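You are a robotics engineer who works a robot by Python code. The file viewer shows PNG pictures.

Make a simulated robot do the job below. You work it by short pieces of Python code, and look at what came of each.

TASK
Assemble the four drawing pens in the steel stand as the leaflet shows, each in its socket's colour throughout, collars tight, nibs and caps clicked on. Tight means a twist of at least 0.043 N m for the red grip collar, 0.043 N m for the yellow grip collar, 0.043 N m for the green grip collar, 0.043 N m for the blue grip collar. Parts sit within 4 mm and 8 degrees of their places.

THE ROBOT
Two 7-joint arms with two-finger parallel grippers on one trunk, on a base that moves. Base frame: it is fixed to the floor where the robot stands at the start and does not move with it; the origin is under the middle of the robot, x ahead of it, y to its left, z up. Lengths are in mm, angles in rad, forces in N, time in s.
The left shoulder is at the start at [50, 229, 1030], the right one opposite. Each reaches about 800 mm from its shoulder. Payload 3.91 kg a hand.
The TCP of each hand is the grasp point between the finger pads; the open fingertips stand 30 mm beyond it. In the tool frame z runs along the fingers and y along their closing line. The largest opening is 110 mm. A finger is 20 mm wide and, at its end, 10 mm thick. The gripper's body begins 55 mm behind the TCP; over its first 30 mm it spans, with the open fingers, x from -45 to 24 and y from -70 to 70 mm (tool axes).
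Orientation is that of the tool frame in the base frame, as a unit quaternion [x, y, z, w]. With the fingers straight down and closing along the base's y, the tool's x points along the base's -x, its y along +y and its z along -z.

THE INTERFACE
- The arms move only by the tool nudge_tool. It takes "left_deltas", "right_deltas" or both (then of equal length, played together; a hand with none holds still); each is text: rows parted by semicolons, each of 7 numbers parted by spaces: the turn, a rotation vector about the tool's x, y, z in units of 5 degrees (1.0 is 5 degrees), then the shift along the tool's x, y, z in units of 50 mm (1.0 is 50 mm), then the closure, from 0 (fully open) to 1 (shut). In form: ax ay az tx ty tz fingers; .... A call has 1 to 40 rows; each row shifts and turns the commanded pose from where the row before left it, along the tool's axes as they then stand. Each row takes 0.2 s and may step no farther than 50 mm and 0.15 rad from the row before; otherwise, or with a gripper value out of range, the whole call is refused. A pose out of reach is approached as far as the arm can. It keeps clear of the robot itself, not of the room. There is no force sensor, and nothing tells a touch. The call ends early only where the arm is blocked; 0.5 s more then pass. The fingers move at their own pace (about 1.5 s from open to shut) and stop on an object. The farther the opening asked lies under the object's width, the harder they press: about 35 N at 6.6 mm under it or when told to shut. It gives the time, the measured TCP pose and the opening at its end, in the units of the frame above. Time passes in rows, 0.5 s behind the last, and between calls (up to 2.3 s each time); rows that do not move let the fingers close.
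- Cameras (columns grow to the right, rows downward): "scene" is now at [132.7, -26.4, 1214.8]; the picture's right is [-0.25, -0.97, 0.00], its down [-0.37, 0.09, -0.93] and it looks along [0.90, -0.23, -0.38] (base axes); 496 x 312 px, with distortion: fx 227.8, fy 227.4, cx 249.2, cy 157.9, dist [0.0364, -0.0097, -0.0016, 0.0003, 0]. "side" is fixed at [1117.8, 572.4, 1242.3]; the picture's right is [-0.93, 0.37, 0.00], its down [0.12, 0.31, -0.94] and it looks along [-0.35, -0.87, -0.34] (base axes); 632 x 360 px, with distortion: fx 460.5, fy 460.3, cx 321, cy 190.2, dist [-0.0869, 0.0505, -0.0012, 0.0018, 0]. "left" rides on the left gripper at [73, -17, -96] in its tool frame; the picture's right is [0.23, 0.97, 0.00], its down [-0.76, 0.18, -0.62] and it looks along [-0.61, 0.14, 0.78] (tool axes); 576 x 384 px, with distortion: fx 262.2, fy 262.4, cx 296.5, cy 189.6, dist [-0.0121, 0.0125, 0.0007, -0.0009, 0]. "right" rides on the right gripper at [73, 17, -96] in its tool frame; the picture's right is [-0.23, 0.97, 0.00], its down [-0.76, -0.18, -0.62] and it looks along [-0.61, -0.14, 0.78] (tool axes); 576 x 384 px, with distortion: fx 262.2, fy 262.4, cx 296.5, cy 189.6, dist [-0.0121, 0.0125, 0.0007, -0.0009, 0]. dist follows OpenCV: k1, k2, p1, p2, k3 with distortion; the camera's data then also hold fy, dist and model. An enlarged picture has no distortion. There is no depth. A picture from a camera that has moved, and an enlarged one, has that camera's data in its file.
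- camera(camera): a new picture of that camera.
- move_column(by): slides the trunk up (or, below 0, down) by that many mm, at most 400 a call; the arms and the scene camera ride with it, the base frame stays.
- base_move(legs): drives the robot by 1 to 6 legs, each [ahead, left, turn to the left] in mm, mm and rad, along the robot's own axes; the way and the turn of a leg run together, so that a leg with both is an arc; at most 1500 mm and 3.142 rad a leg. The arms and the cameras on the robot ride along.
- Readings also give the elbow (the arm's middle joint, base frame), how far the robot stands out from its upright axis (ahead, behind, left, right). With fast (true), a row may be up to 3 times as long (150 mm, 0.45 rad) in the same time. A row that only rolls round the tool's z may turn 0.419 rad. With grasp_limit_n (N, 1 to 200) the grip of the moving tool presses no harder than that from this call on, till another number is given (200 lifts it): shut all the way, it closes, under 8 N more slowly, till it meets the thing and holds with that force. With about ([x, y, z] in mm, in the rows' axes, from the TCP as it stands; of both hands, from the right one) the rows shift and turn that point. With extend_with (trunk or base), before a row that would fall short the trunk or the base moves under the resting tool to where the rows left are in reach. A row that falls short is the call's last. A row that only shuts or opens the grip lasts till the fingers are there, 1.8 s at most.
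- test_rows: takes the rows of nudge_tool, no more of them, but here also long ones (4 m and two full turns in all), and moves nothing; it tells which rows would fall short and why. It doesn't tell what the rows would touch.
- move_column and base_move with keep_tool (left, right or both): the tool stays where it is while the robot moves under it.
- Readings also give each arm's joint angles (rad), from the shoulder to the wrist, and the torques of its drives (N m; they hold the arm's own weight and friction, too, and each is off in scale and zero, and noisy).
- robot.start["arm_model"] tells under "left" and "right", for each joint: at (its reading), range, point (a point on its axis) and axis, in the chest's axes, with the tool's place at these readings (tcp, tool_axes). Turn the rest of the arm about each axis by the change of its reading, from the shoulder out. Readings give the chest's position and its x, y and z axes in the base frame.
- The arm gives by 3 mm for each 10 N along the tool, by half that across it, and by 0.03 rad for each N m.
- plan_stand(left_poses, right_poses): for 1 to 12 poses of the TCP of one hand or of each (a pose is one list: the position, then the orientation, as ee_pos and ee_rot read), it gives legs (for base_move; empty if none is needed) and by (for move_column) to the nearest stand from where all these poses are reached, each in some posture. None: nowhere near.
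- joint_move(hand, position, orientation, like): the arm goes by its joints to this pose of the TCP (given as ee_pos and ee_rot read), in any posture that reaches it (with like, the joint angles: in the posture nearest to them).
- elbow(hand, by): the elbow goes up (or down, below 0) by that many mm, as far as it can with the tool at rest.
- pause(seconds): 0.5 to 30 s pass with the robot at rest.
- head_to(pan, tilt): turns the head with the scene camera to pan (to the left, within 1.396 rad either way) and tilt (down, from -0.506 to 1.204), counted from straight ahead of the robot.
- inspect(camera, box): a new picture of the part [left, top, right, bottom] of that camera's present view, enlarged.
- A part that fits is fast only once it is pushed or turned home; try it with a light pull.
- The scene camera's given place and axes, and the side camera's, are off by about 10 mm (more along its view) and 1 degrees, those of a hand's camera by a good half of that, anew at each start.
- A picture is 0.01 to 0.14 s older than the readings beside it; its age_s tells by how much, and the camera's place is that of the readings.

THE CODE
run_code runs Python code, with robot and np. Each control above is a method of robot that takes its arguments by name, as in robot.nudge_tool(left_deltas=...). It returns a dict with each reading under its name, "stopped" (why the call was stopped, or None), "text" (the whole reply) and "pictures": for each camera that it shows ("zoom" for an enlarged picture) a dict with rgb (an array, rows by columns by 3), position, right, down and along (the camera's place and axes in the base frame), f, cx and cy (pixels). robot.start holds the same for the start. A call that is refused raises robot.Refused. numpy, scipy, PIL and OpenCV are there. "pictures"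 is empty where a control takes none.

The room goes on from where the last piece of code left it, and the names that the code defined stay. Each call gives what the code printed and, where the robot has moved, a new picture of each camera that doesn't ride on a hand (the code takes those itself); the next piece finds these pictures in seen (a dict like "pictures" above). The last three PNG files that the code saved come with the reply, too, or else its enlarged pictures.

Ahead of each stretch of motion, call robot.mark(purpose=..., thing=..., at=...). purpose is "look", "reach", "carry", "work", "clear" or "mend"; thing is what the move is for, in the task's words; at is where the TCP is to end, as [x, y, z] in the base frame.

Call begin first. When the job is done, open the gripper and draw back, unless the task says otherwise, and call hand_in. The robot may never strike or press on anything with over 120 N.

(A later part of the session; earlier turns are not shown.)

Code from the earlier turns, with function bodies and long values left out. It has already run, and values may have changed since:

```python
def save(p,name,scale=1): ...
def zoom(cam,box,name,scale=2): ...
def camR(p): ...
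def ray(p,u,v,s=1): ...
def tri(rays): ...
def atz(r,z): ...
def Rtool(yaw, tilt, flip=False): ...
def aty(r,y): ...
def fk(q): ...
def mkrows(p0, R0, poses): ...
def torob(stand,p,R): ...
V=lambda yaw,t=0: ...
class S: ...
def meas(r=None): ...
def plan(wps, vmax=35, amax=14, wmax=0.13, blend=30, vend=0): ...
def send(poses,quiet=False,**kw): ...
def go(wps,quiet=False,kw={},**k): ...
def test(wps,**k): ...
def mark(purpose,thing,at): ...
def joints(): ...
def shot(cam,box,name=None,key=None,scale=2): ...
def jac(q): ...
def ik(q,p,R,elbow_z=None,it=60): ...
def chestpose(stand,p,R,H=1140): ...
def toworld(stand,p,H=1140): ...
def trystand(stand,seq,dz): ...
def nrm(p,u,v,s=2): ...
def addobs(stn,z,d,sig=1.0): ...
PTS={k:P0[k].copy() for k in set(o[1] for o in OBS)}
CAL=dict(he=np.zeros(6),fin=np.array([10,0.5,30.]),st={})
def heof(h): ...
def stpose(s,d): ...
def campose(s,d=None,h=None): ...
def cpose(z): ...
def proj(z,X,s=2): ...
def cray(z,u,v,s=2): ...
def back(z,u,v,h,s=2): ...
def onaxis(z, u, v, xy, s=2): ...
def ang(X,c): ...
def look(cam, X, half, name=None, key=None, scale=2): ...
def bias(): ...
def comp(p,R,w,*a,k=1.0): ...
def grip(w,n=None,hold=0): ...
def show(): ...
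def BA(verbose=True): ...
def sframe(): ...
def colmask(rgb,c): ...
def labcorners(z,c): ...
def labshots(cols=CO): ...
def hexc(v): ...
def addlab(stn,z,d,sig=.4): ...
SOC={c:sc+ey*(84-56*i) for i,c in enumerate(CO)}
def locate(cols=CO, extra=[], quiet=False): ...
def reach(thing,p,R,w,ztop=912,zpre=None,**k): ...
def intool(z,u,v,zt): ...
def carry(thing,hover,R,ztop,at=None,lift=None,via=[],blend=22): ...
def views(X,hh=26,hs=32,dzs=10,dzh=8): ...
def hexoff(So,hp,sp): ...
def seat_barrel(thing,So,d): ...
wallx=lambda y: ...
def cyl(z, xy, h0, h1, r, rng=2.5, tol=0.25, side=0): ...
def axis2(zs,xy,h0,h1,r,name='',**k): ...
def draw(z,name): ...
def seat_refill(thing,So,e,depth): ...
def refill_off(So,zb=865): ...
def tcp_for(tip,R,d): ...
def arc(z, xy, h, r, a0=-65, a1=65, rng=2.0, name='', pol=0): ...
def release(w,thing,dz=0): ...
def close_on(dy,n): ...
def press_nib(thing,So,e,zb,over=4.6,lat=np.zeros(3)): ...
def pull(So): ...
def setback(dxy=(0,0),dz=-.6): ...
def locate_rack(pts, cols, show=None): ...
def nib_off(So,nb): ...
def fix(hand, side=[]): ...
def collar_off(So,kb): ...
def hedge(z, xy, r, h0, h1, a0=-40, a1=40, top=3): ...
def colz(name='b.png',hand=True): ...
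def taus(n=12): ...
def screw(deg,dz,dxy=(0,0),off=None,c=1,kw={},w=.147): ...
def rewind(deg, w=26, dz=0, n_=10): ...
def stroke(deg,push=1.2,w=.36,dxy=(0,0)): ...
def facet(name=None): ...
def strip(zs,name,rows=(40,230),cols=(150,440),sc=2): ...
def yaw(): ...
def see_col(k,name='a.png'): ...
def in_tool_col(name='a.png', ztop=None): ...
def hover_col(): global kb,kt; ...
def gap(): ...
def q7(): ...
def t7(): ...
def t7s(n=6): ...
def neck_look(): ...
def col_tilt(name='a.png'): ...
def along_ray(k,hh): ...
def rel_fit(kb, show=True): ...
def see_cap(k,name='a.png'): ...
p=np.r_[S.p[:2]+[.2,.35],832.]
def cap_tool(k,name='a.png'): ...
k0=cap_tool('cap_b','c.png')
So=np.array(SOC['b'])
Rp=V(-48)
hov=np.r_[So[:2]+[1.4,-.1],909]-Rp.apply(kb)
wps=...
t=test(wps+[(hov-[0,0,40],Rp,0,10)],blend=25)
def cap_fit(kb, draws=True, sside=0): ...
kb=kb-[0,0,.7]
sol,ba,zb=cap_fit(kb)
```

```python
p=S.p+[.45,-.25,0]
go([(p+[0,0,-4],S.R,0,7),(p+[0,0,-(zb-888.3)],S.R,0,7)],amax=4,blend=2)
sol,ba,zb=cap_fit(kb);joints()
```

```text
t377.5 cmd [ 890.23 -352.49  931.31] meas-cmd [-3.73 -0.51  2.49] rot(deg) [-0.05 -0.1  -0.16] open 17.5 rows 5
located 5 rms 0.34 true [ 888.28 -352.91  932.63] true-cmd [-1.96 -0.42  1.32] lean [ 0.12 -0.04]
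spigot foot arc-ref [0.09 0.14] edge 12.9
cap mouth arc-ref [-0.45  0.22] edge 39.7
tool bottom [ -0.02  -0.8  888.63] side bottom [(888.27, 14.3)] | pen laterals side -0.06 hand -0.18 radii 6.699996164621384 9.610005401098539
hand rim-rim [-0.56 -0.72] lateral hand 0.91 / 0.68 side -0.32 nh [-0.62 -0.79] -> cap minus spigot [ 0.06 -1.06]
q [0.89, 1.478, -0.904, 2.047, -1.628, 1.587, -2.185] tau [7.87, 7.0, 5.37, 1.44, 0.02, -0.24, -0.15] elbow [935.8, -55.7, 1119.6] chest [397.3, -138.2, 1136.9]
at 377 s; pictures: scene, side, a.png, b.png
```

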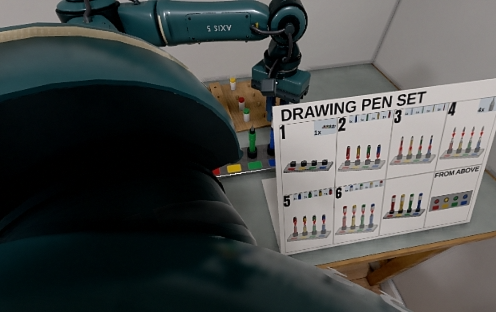

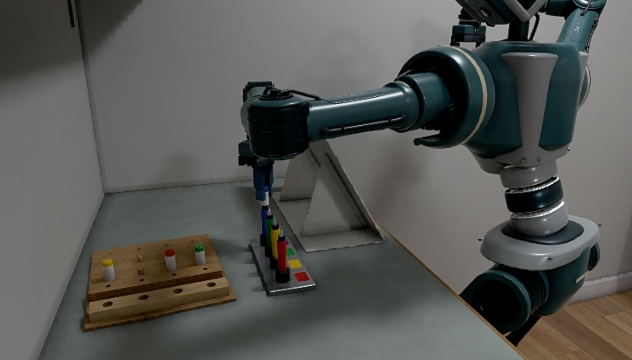

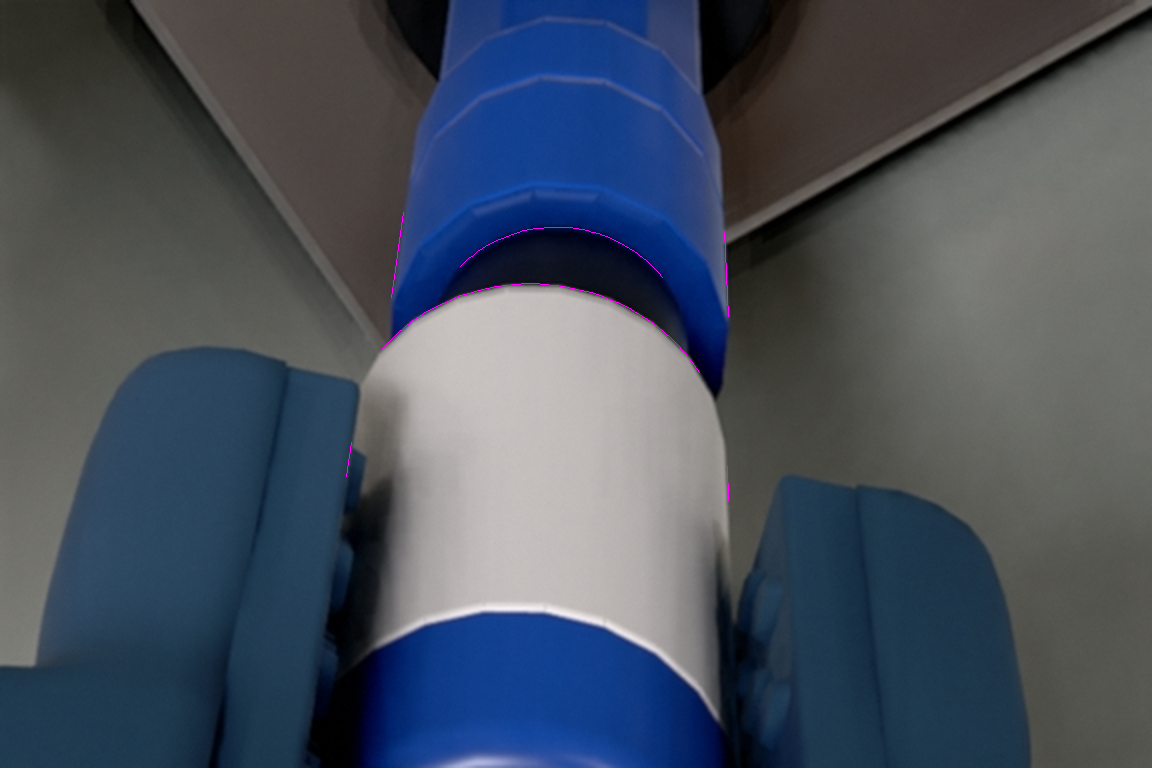

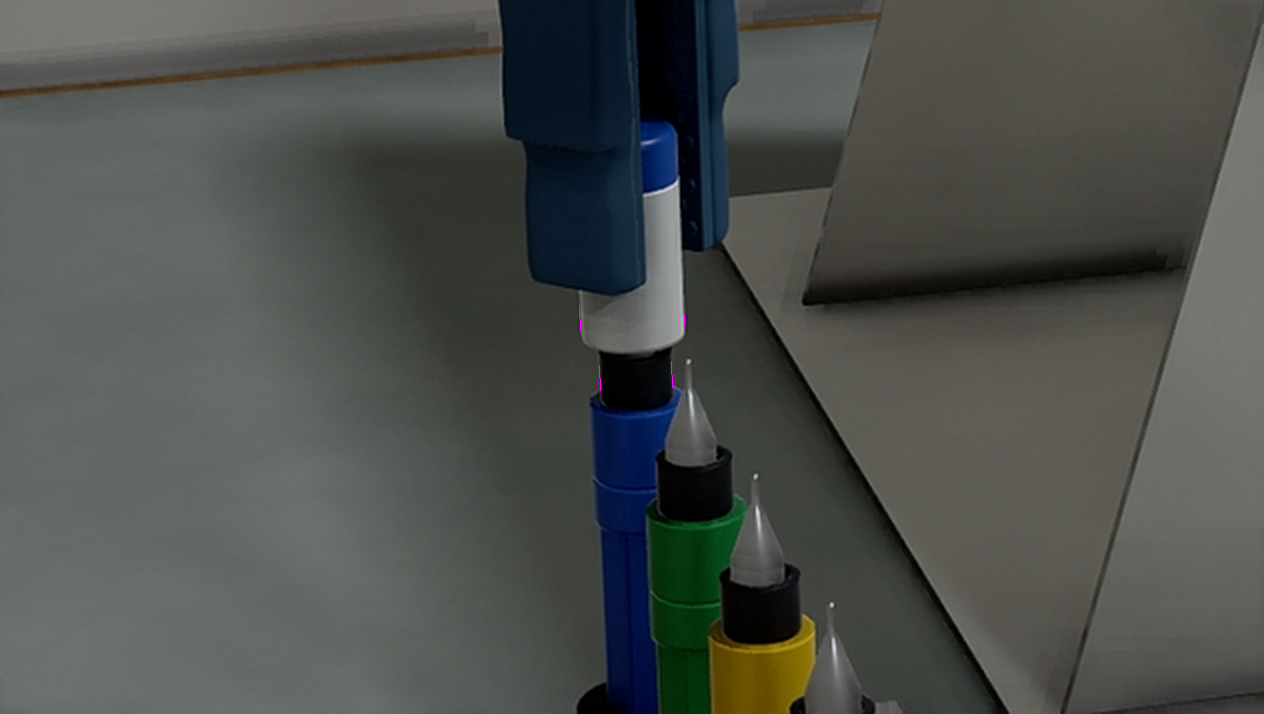

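```python
mark('work','blue cap',[So[0],So[1],919.7])
p=S.p+[.1,.9,0]
go([(p+[0,0,-.5],S.R,0,1.5),(p+[0,0,-7],S.R,0,2.5)],amax=2,blend=.3)
def capz(name=('a.png','b.png')):
    locate();X=S.tp+S.tR.apply(kb)
    S.s=look('side',np.r_[So[:2],880],12,name[1]);S.h=look('left',np.r_[So[:2],878],20,name[0]);S.h['pose']=S.cam
    print('tool bottom',X-np.r_[So[:2],0],'side mouth',hedge(S.s,So,9.5,872,890,top=3),'band',hedge(S.s,So,9.5,903,922,a0=25,a1=60,top=1),'collar line',hedge(S.s,So,8.9,858,870,a0=-60,a1=-10,top=2))
capz();joints()
```

```text
t378.6 cmd [ 890.33 -351.59  924.31] meas-cmd [-2.63 -1.71 -0.01] rot(deg) [-0.06  0.15 -0.16] open 17.5 rows 5
located 5 rms 0.32 true [ 889.17 -351.81  924.9 ] true-cmd [-1.16 -0.22  0.59] lean [-0.14 -0.04]
tool bottom [  0.68   0.3  880.9 ] side mouth [(875.6, 4.4), (876.4, 9.7), (880.12, 17.3)] band [(911.44, 16.7)] collar line [(860.4, 4.5), (861.16, 4.5)]
q [0.874, 1.482, -0.915, 2.047, -1.639, 1.562, -2.187] tau [7.81, 6.89, 5.24, 1.51, -0.03, -0.23, -0.16] elbow [933.5, -55.6, 1120.5] chest [397.3, -138.2, 1136.9]
at 379 s; pictures: scene, side, b.png, a.png
```

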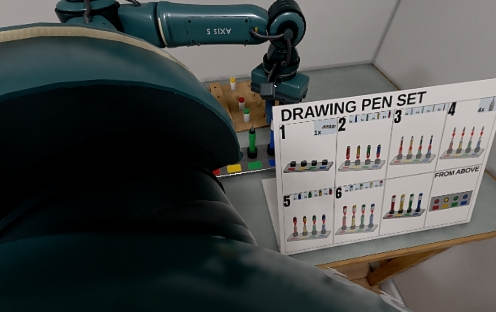

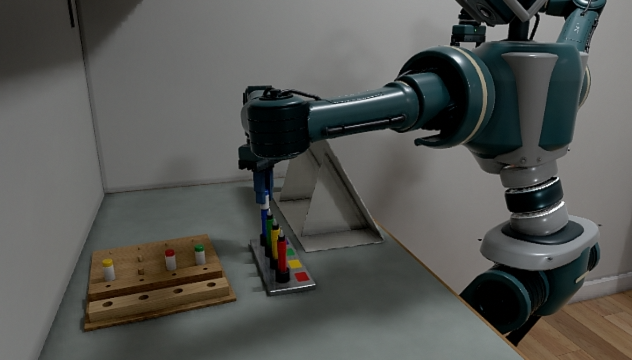

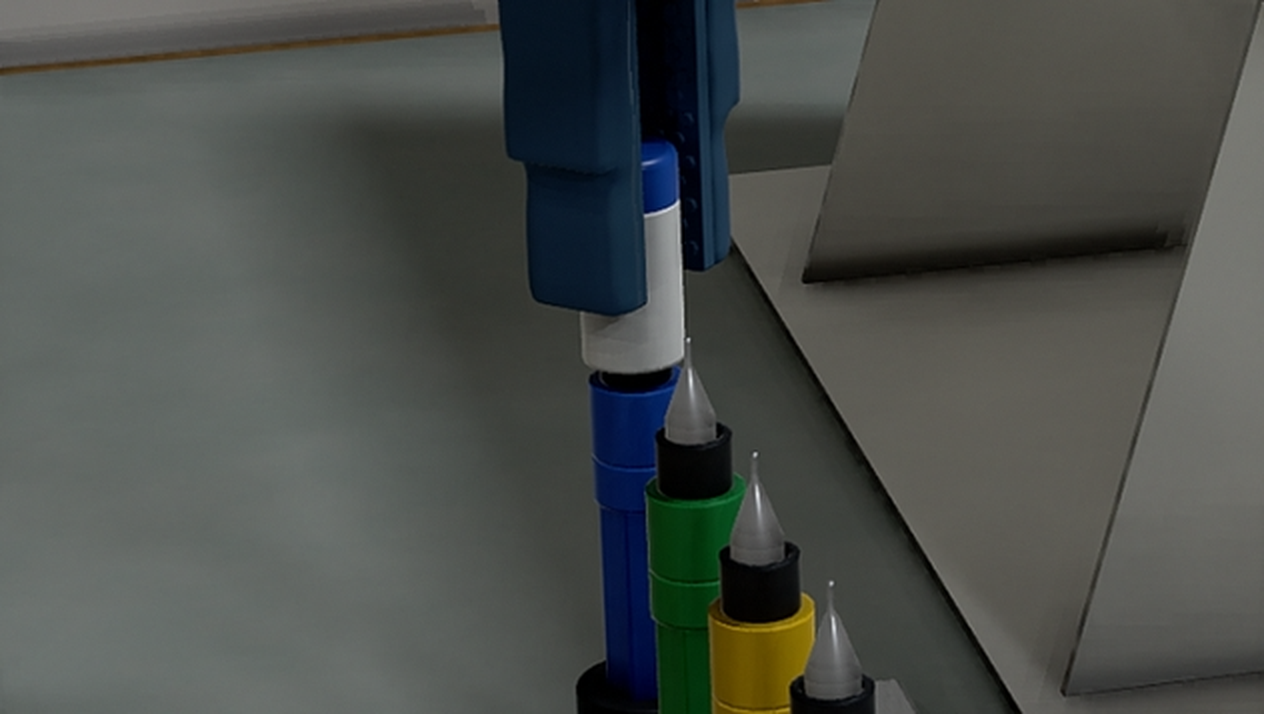

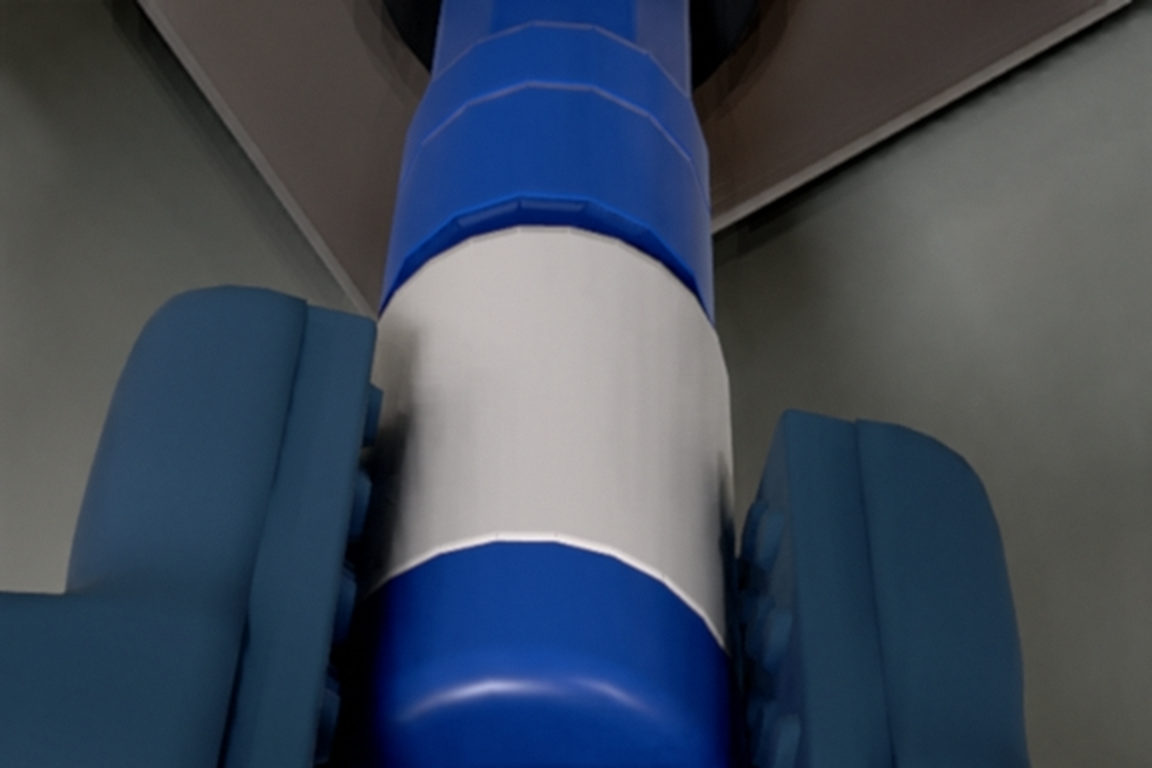

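```python
S.seat=S.p+[-.3,-.1,-4.4]
go([(S.seat+[0,0,-5],S.R,0,2.5)],amax=2)
capz();joints()
```

```text
t380.1 cmd [ 890.03 -351.69  914.91] meas-cmd [-1.53  0.19  6.19] rot(deg) [-0.05 -0.1  -0.16] open 17.5 rows 6
located 5 rms 0.31 true [ 888.46 -352.32  920.6 ] true-cmd [-1.58 -0.63  5.69] lean [ 0.1  -0.05]
tool bottom [  0.15  -0.22 876.6 ] side mouth [(874.68, 0.8), (875.84, 8.4), (887.16, 2.9)] band [(907.04, 17.1)] collar line [(860.28, 4.6), (861.0, 4.9)]
q [0.864, 1.478, -0.92, 2.044, -1.649, 1.55, -2.187] tau [5.14, 5.62, 2.47, 1.56, -0.11, -0.38, -0.09] elbow [933.2, -55.0, 1118.2] chest [398.8, -137.9, 1137.7]
at 380 s; pictures: scene, side, b.png, a.png
```

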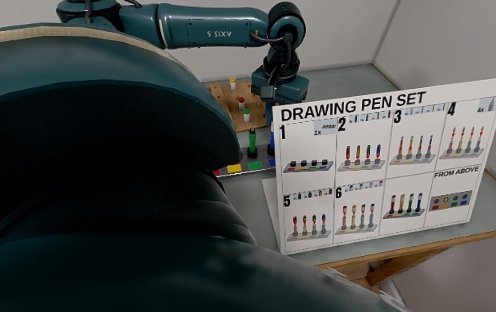

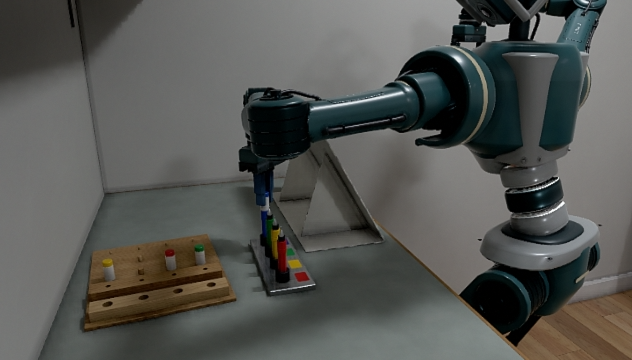

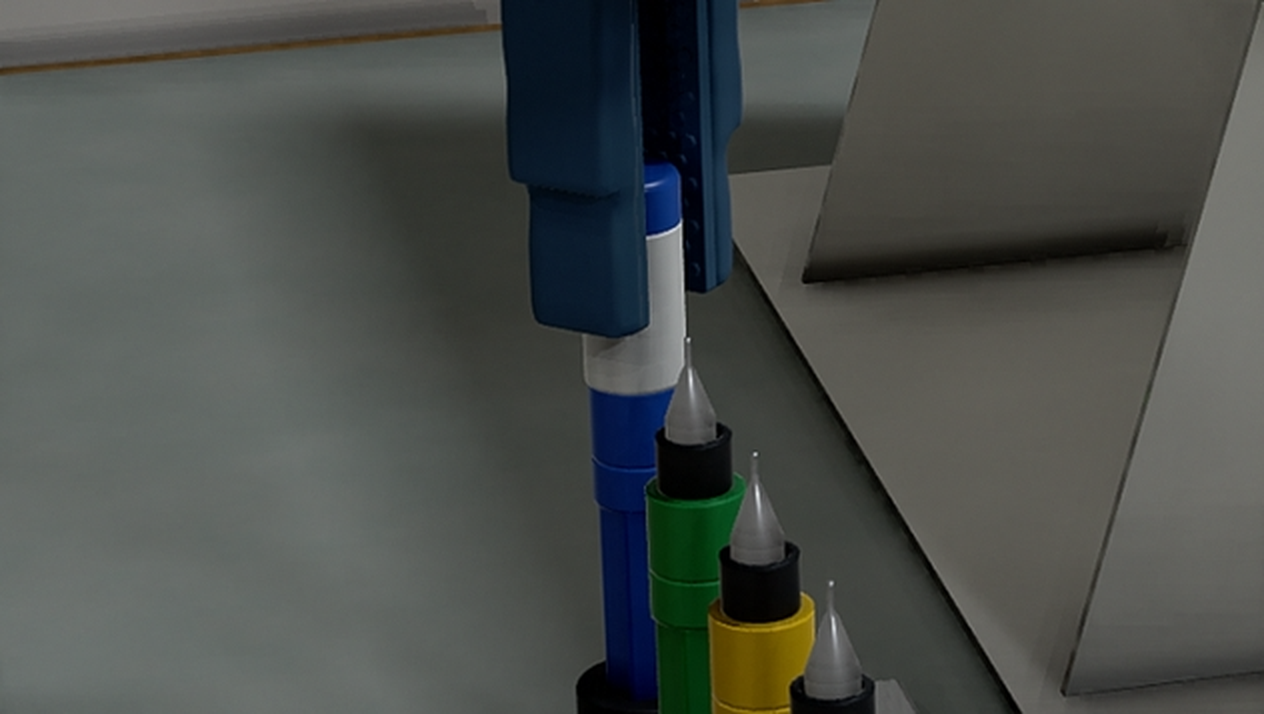

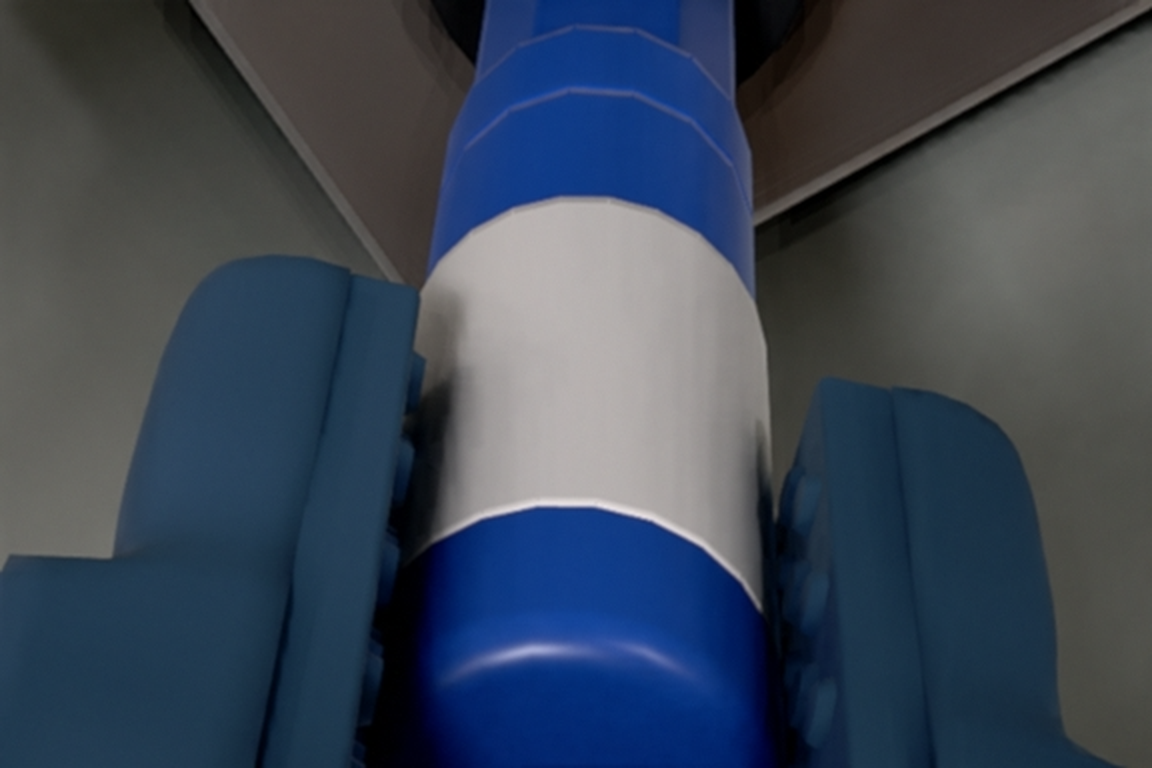

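```python
go([(S.seat+[0,0,3.5],S.R,0,5)],amax=4)
capz();joints()
```

```text
t381.1 cmd [ 890.03 -351.69  923.41] meas-cmd [-2.83 -0.51  1.09] rot(deg) [ 0.    0.   -0.16] open 17.5 rows 3
located 5 rms 0.30 true [ 888.43 -351.84  923.81] true-cmd [-1.6  -0.15  0.4 ] lean [0.01 0.01]
tool bottom [  0.06   0.31 879.81] side mouth [(877.04, 0.9), (878.12, 8.7), (889.56, 2.8)] band [(909.44, 16.6)] collar line [(862.64, 4.7), (863.36, 4.8)]
q [0.871, 1.48, -0.913, 2.047, -1.641, 1.56, -2.187] tau [8.89, 7.1, 5.89, 1.74, 0.1, -0.13, -0.13] elbow [933.2, -55.0, 1118.2] chest [397.5, -137.8, 1136.2]
at 381 s; pictures: scene, side, b.png, a.png
```

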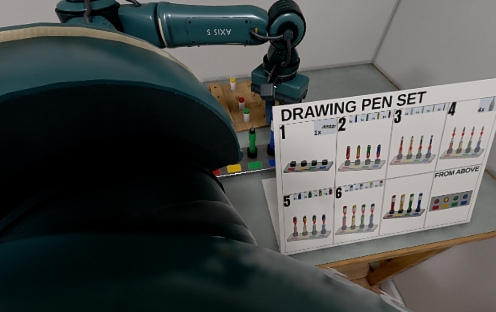

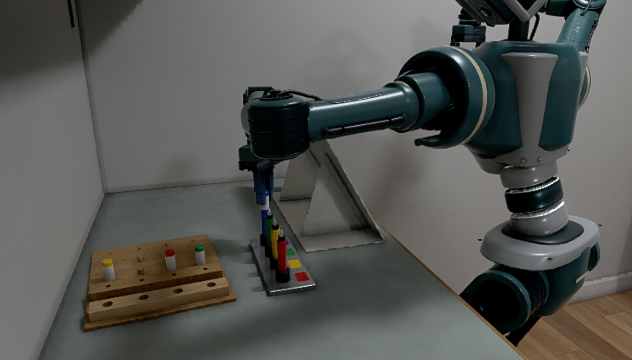

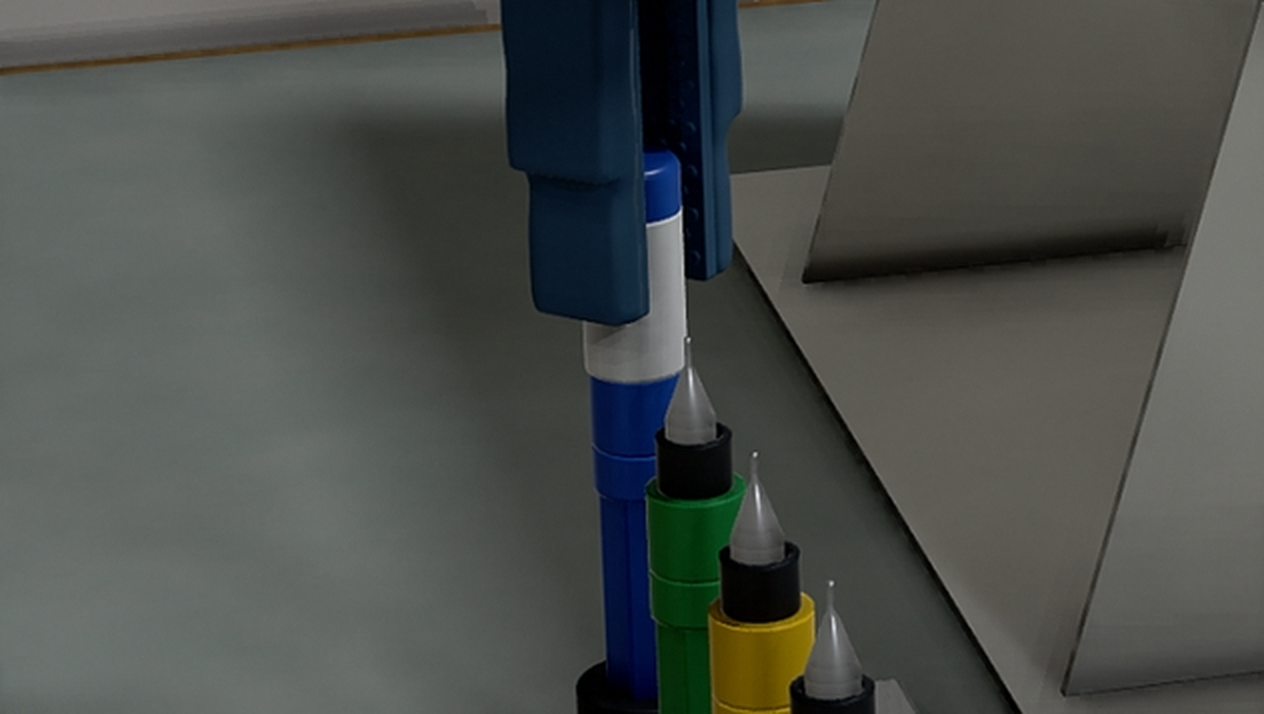

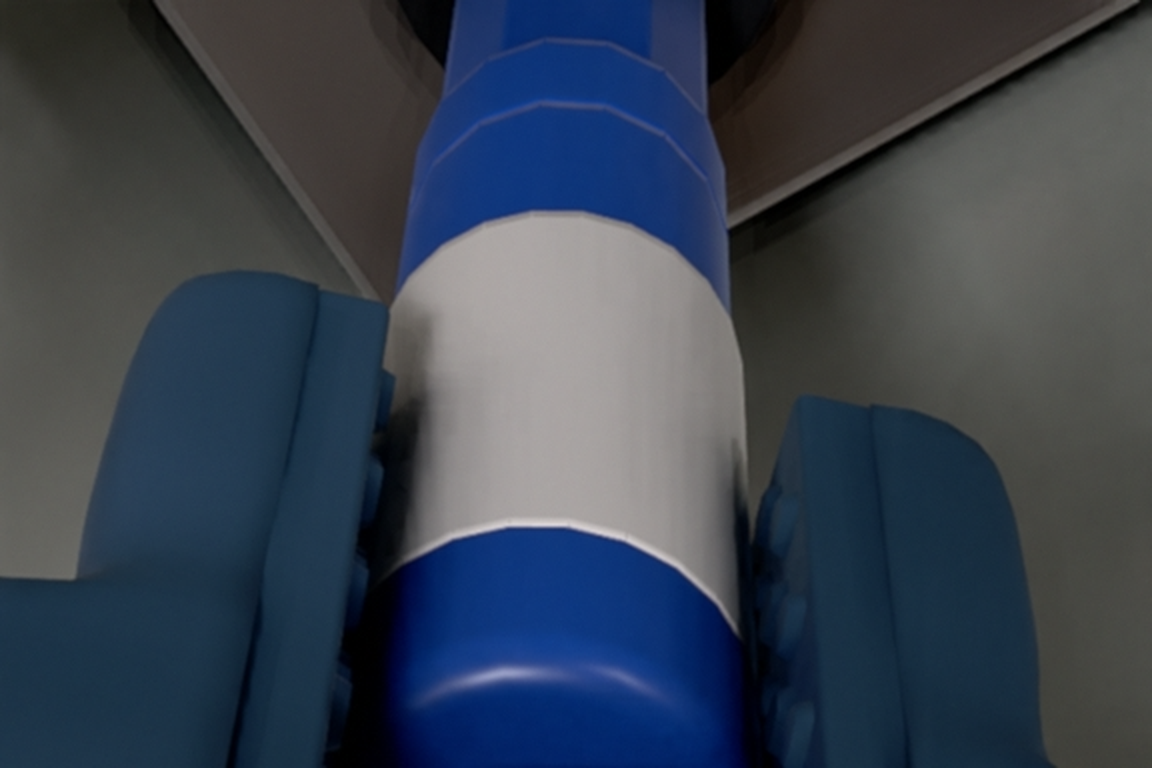

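```python
setback(dz=-.3)
P=np.array(PTS['cap_g'][:2])
wps=[(np.r_[S.p[:2],966],S.R,29,20),(np.r_[P+[1.3,.5],950],V(-35),29,30),(np.r_[P+[1.3,.5],876],V(-35),29,16)]
t=test(wps+[(np.r_[P+[3,1],832],V(-35),29,14)],blend=16,wmax=.145);print(t);assert 'every row' in t
release(29,'blue cap')
mark('reach','green cap',np.r_[P,832])
go(wps,blend=16,wmax=.145)
def see_cap(k,name='a.png'):
    z=look('left',PTS[k]-[0,0,14],30)
    c1=arc(z,PTS[k],818.7,9.5,-50,50,rng=3.5,name=' band near rim')
    c2=arc(z,c1,787.9,9.5,-50,50,rng=2.5,name=' foot near rim')
    draw(z,name);p,R=meas();print('cap minus measured tcp',c1-p[:2],c2-p[:2],'meas-cmd',p-S.p)
    return .5*(c1+c2)-p[:2]
d=see_cap('cap_g');joints()
S.s=look('side',np.r_[SOC['b'][:2],870],30,'b.png')
print('blue pen: mouth',hedge(S.s,SOC['b'],9.5,872,890,top=1),'line',hedge(S.s,SOC['b'],8.9,858,870,a0=-60,a1=-10,top=2))
```

```text
every row is in reach
t385.6 cmd [1041.96 -315.98  876.  ] meas-cmd [-1.86 -0.82  1.5 ] rot(deg) [-0.14 -0.07 -0.28] open 29.3 rows 14
 band near rim arc-ref [0.63 0.21] edge 23.8
 foot near rim arc-ref [-0.16  0.06] edge 7.1
cap minus measured tcp [1.19 0.53] [1.03 0.59] meas-cmd [-1.86 -0.82  1.5 ]
q [0.756, 1.531, -0.948, 1.56, -1.6, 1.375, -2.487] tau [7.86, 10.31, 5.78, 1.46, 0.0, -0.2, -0.09] elbow [931.3, -42.4, 1125.2] chest [397.6, -137.9, 1136.3]
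blue pen: mouth [(876.0, 8.7)] line [(860.48, 4.6), (861.2, 4.7)]
at 386 s; pictures: scene, side, a.png, b.png
```

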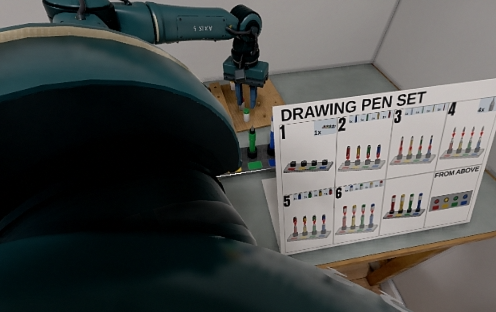

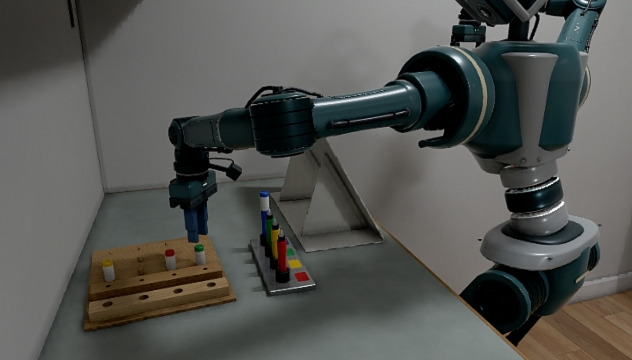

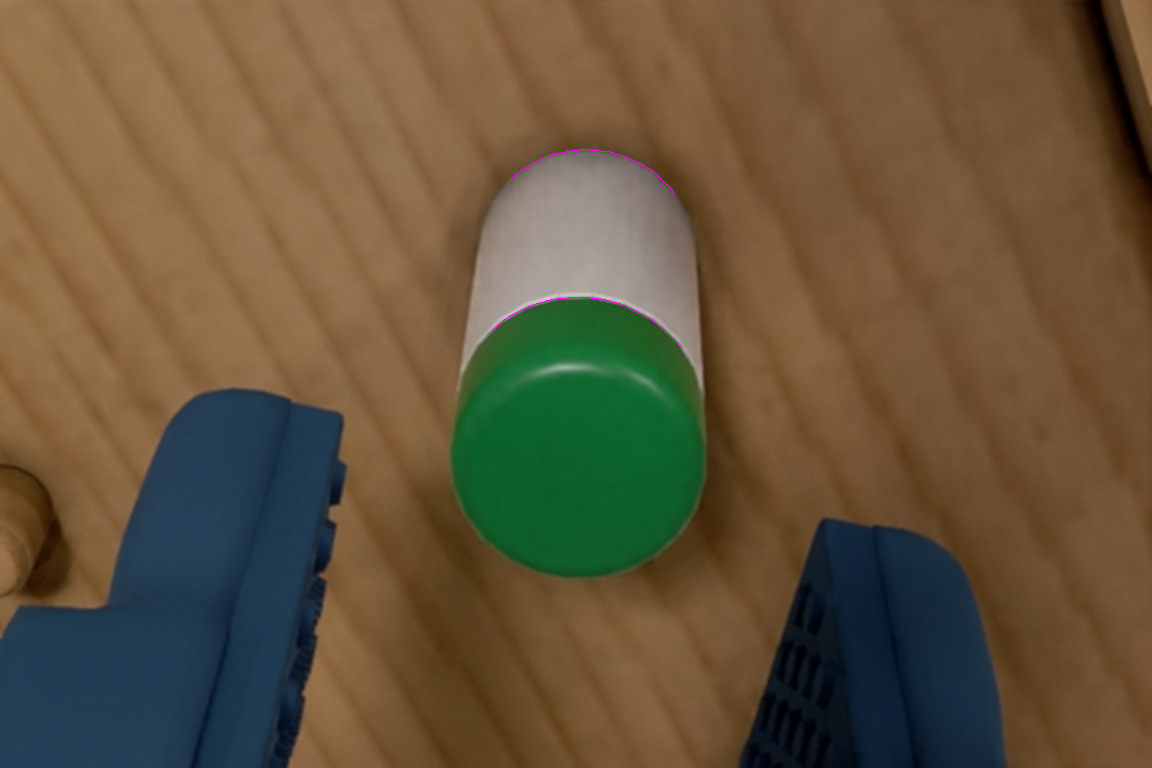

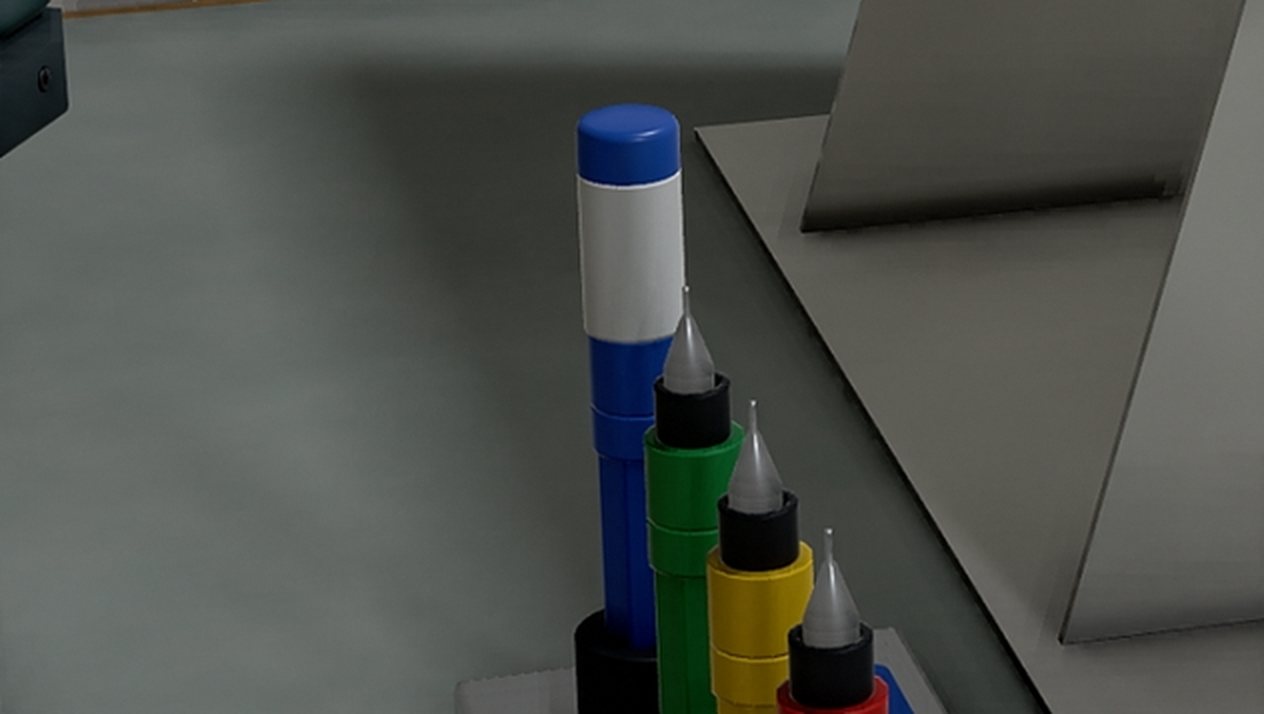

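```python
p=np.r_[S.p[:2]+[.85,.65],832.]
go([(p+[0,0,30],S.R,29,11),(p,S.R,29,11)],amax=6,blend=8)
k0=cap_tool('cap_g','c.png');dy=.5*(k0[0][1]+k0[1][1]);assert abs(dy)<2.5 and abs(k0[1][0])<2.5
close_on(dy,30)
k0=cap_tool('cap_g','c.png');kb=k0[1]*[1,0,1]-[0,0,.3];print(kb)
So=np.array(SOC['g']);Rp=V(-45)
hov=np.r_[So[:2]+[1.5,0],908.5]-Rp.apply(kb)
mark('carry','green cap',hov-[0,0,33])
wps=[(np.r_[S.p[:2],855],S.R,0,8),(np.r_[S.p[:2],966],S.R,0,22),(np.r_[hov[:2],968],Rp,0,26),(hov,Rp,0,10)]
t=test(wps+[(hov-[0,0,40],Rp,0,10)],blend=40);print(t);assert 'every row' in t
go(wps,blend=40)
sol,ba,zb=cap_fit(kb);joints()
```

```text
t387.3 cmd [1042.81 -315.33  832.  ] meas-cmd [-0.71 -0.67  1.  ] rot(deg) [-0.14 -0.07 -0.28] open 29.3 rows 6
 band near rim arc-ref [ 1.11 -0.15] edge 30.0
 foot near rim arc-ref [ 1.06 -0.19] edge 8.5
in tool [-0.06 -0.69 14.3 ] at commanded height [ 0.6  -0.79 13.3 ]
in tool [ 0.03 -0.7  45.3 ] at commanded height [ 0.55 -0.78 44.3 ]
t388.4 cmd [1042.39 -315.93  832.  ] meas-cmd [-0.79 -0.87  0.1 ] rot(deg) [-0.14 -0.07 -0.28] open 18.0 rows 2
 band near rim arc-ref [ 0.34 -0.04] edge 30.2
 foot near rim arc-ref [ 0.38 -0.15] edge 8.7
in tool [ 0.68 -0.09 13.4 ] at commanded height [ 0.74 -0.11 13.3 ]
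in tool [ 0.67 -0.13 44.4 ] at commanded height [ 0.72 -0.14 44.3 ]
[ 0.7  -0.   44.05]
every row is in reach
t392.0 cmd [ 894.07 -296.68  952.55] meas-cmd [-1.77  0.78 -0.05] rot(deg) [0.   0.   0.08] open 18.0 rows 16
located 9 rms 0.50 true [ 892.85 -296.7   952.91] true-cmd [-1.22 -0.02  0.36] lean [0.01 0.02]
spigot foot arc-ref [0.25 0.11] edge 13.7
cap mouth arc-ref [-0.37  0.07] edge 23.9
tool bottom [  0.29  -0.   908.86] side bottom [(909.02, 4.4)] | pen laterals side -0.52 hand -0.22 radii 6.779997984946633 9.349991693252438
hand rim-rim [-0.33 -0.03] lateral hand 0.22 / 0.09 side 0.44 nh [-0.58 -0.81] -> cap minus spigot [-0.43  0.11]
q [0.876, 1.73, -0.913, 2.173, -1.504, 1.489, -2.206] tau [5.92, 6.79, 5.13, 0.44, 0.07, -0.21, -0.17] elbow [916.4, 1.7, 1165.7] chest [397.3, -139.3, 1135.6]
at 392 s; pictures: scene, side, c.png, a.png, b.png
```

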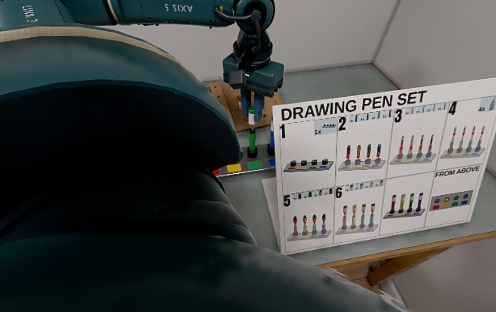

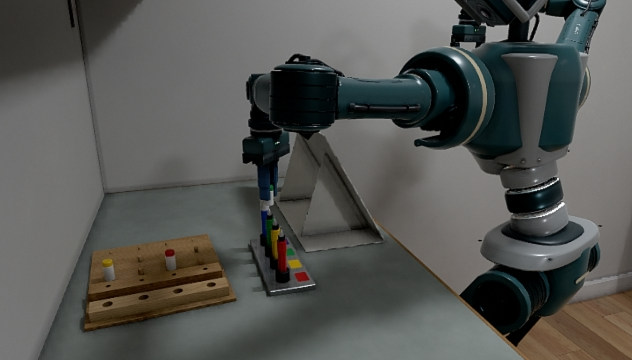

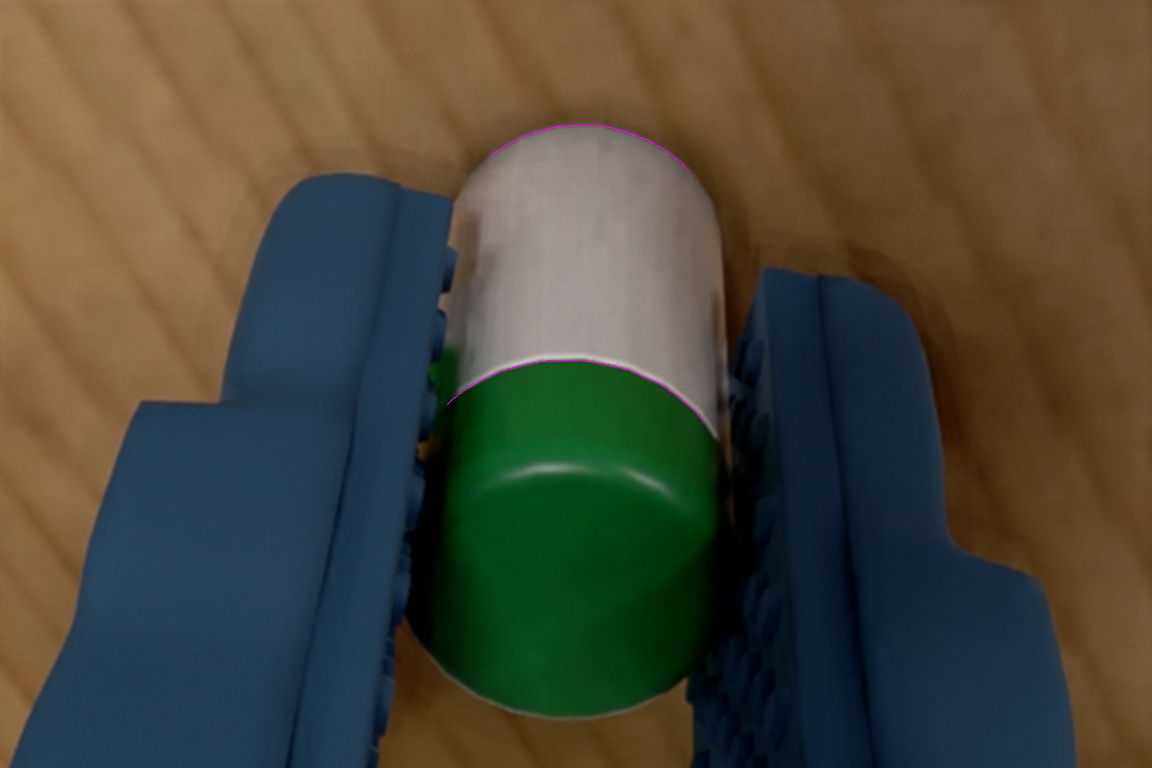

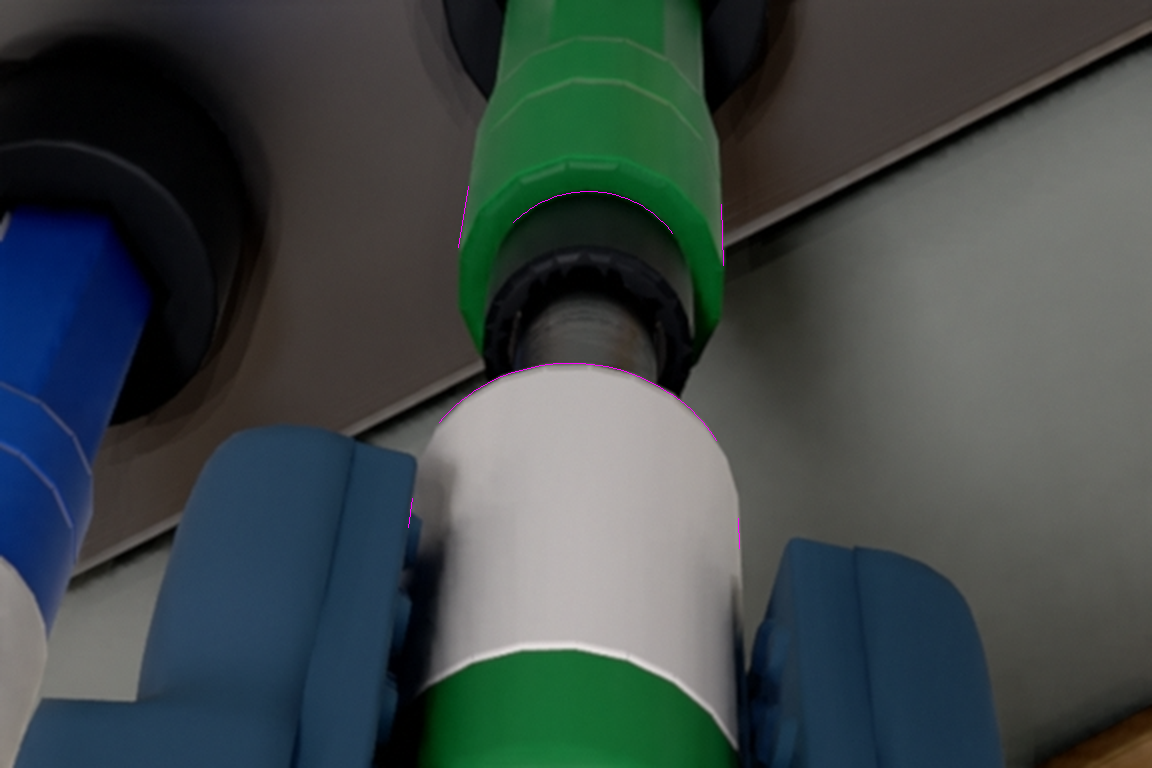

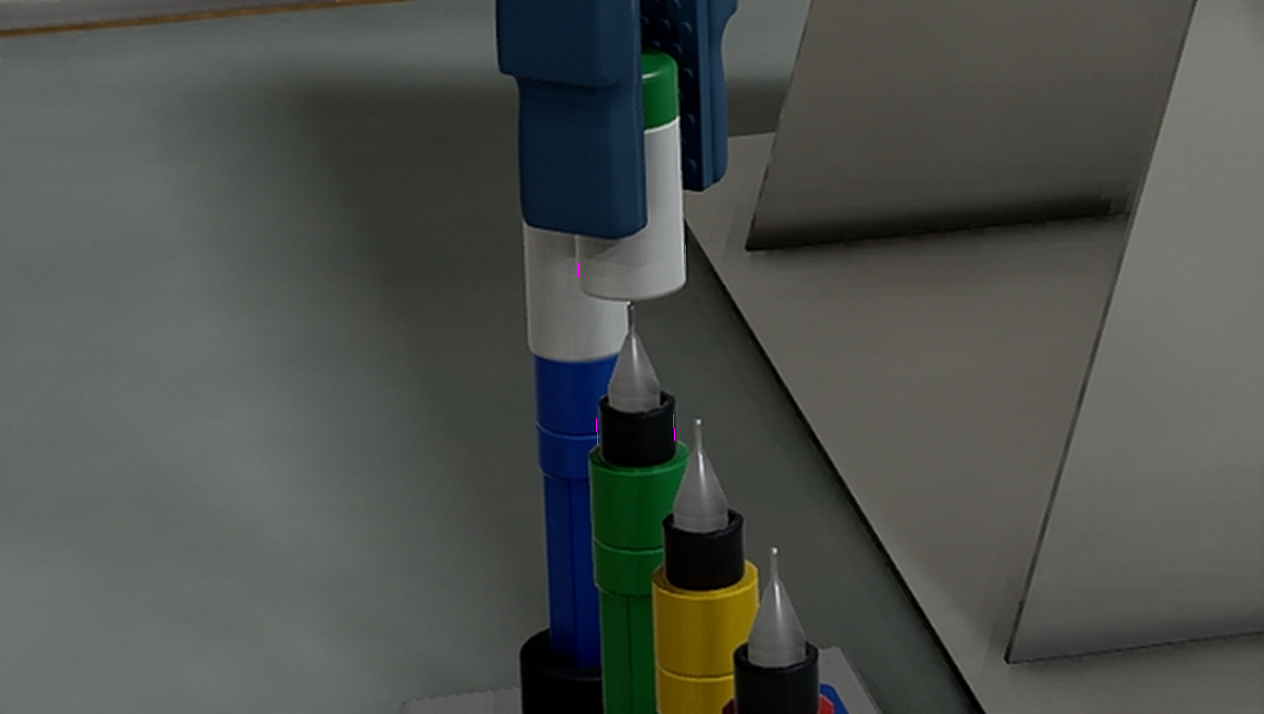

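```python
p=S.p+[.3,0,0]
go([(p+[0,0,-4],S.R,0,7),(p+[0,0,-(zb-888.3)],S.R,0,7)],amax=4,blend=2)
sol,ba,zb=cap_fit(kb);joints()
```

```text
t393.4 cmd [ 894.37 -296.68  931.83] meas-cmd [-2.17 -0.72  1.57] rot(deg) [ 0.    0.   -0.18] open 18.0 rows 5
located 9 rms 0.42 true [ 893.2  -297.16  932.26] true-cmd [-1.17 -0.48  0.43] lean [0.01 0.04]
spigot foot arc-ref [0.14 0.09] edge 13.6
cap mouth arc-ref [-0.37  0.12] edge 42.8
tool bottom [  0.63  -0.44 888.21] side bottom [(887.49, 18.8)] | pen laterals side -0.40 hand -0.20 radii 6.699995682028505 9.570003873534228
hand rim-rim [ 0.12 -0.41] lateral hand 0.26 / 0.19 side -0.58 nh [-0.58 -0.81] -> cap minus spigot [ 0.45 -0.6 ]
q [0.841, 1.723, -0.953, 2.169, -1.546, 1.428, -2.203] tau [5.63, 7.7, 4.97, 1.05, -0.01, -0.25, -0.13] elbow [919.9, -2.9, 1165.1] chest [397.2, -139.3, 1135.6]
at 393 s; pictures: scene, side, a.png, b.png
```

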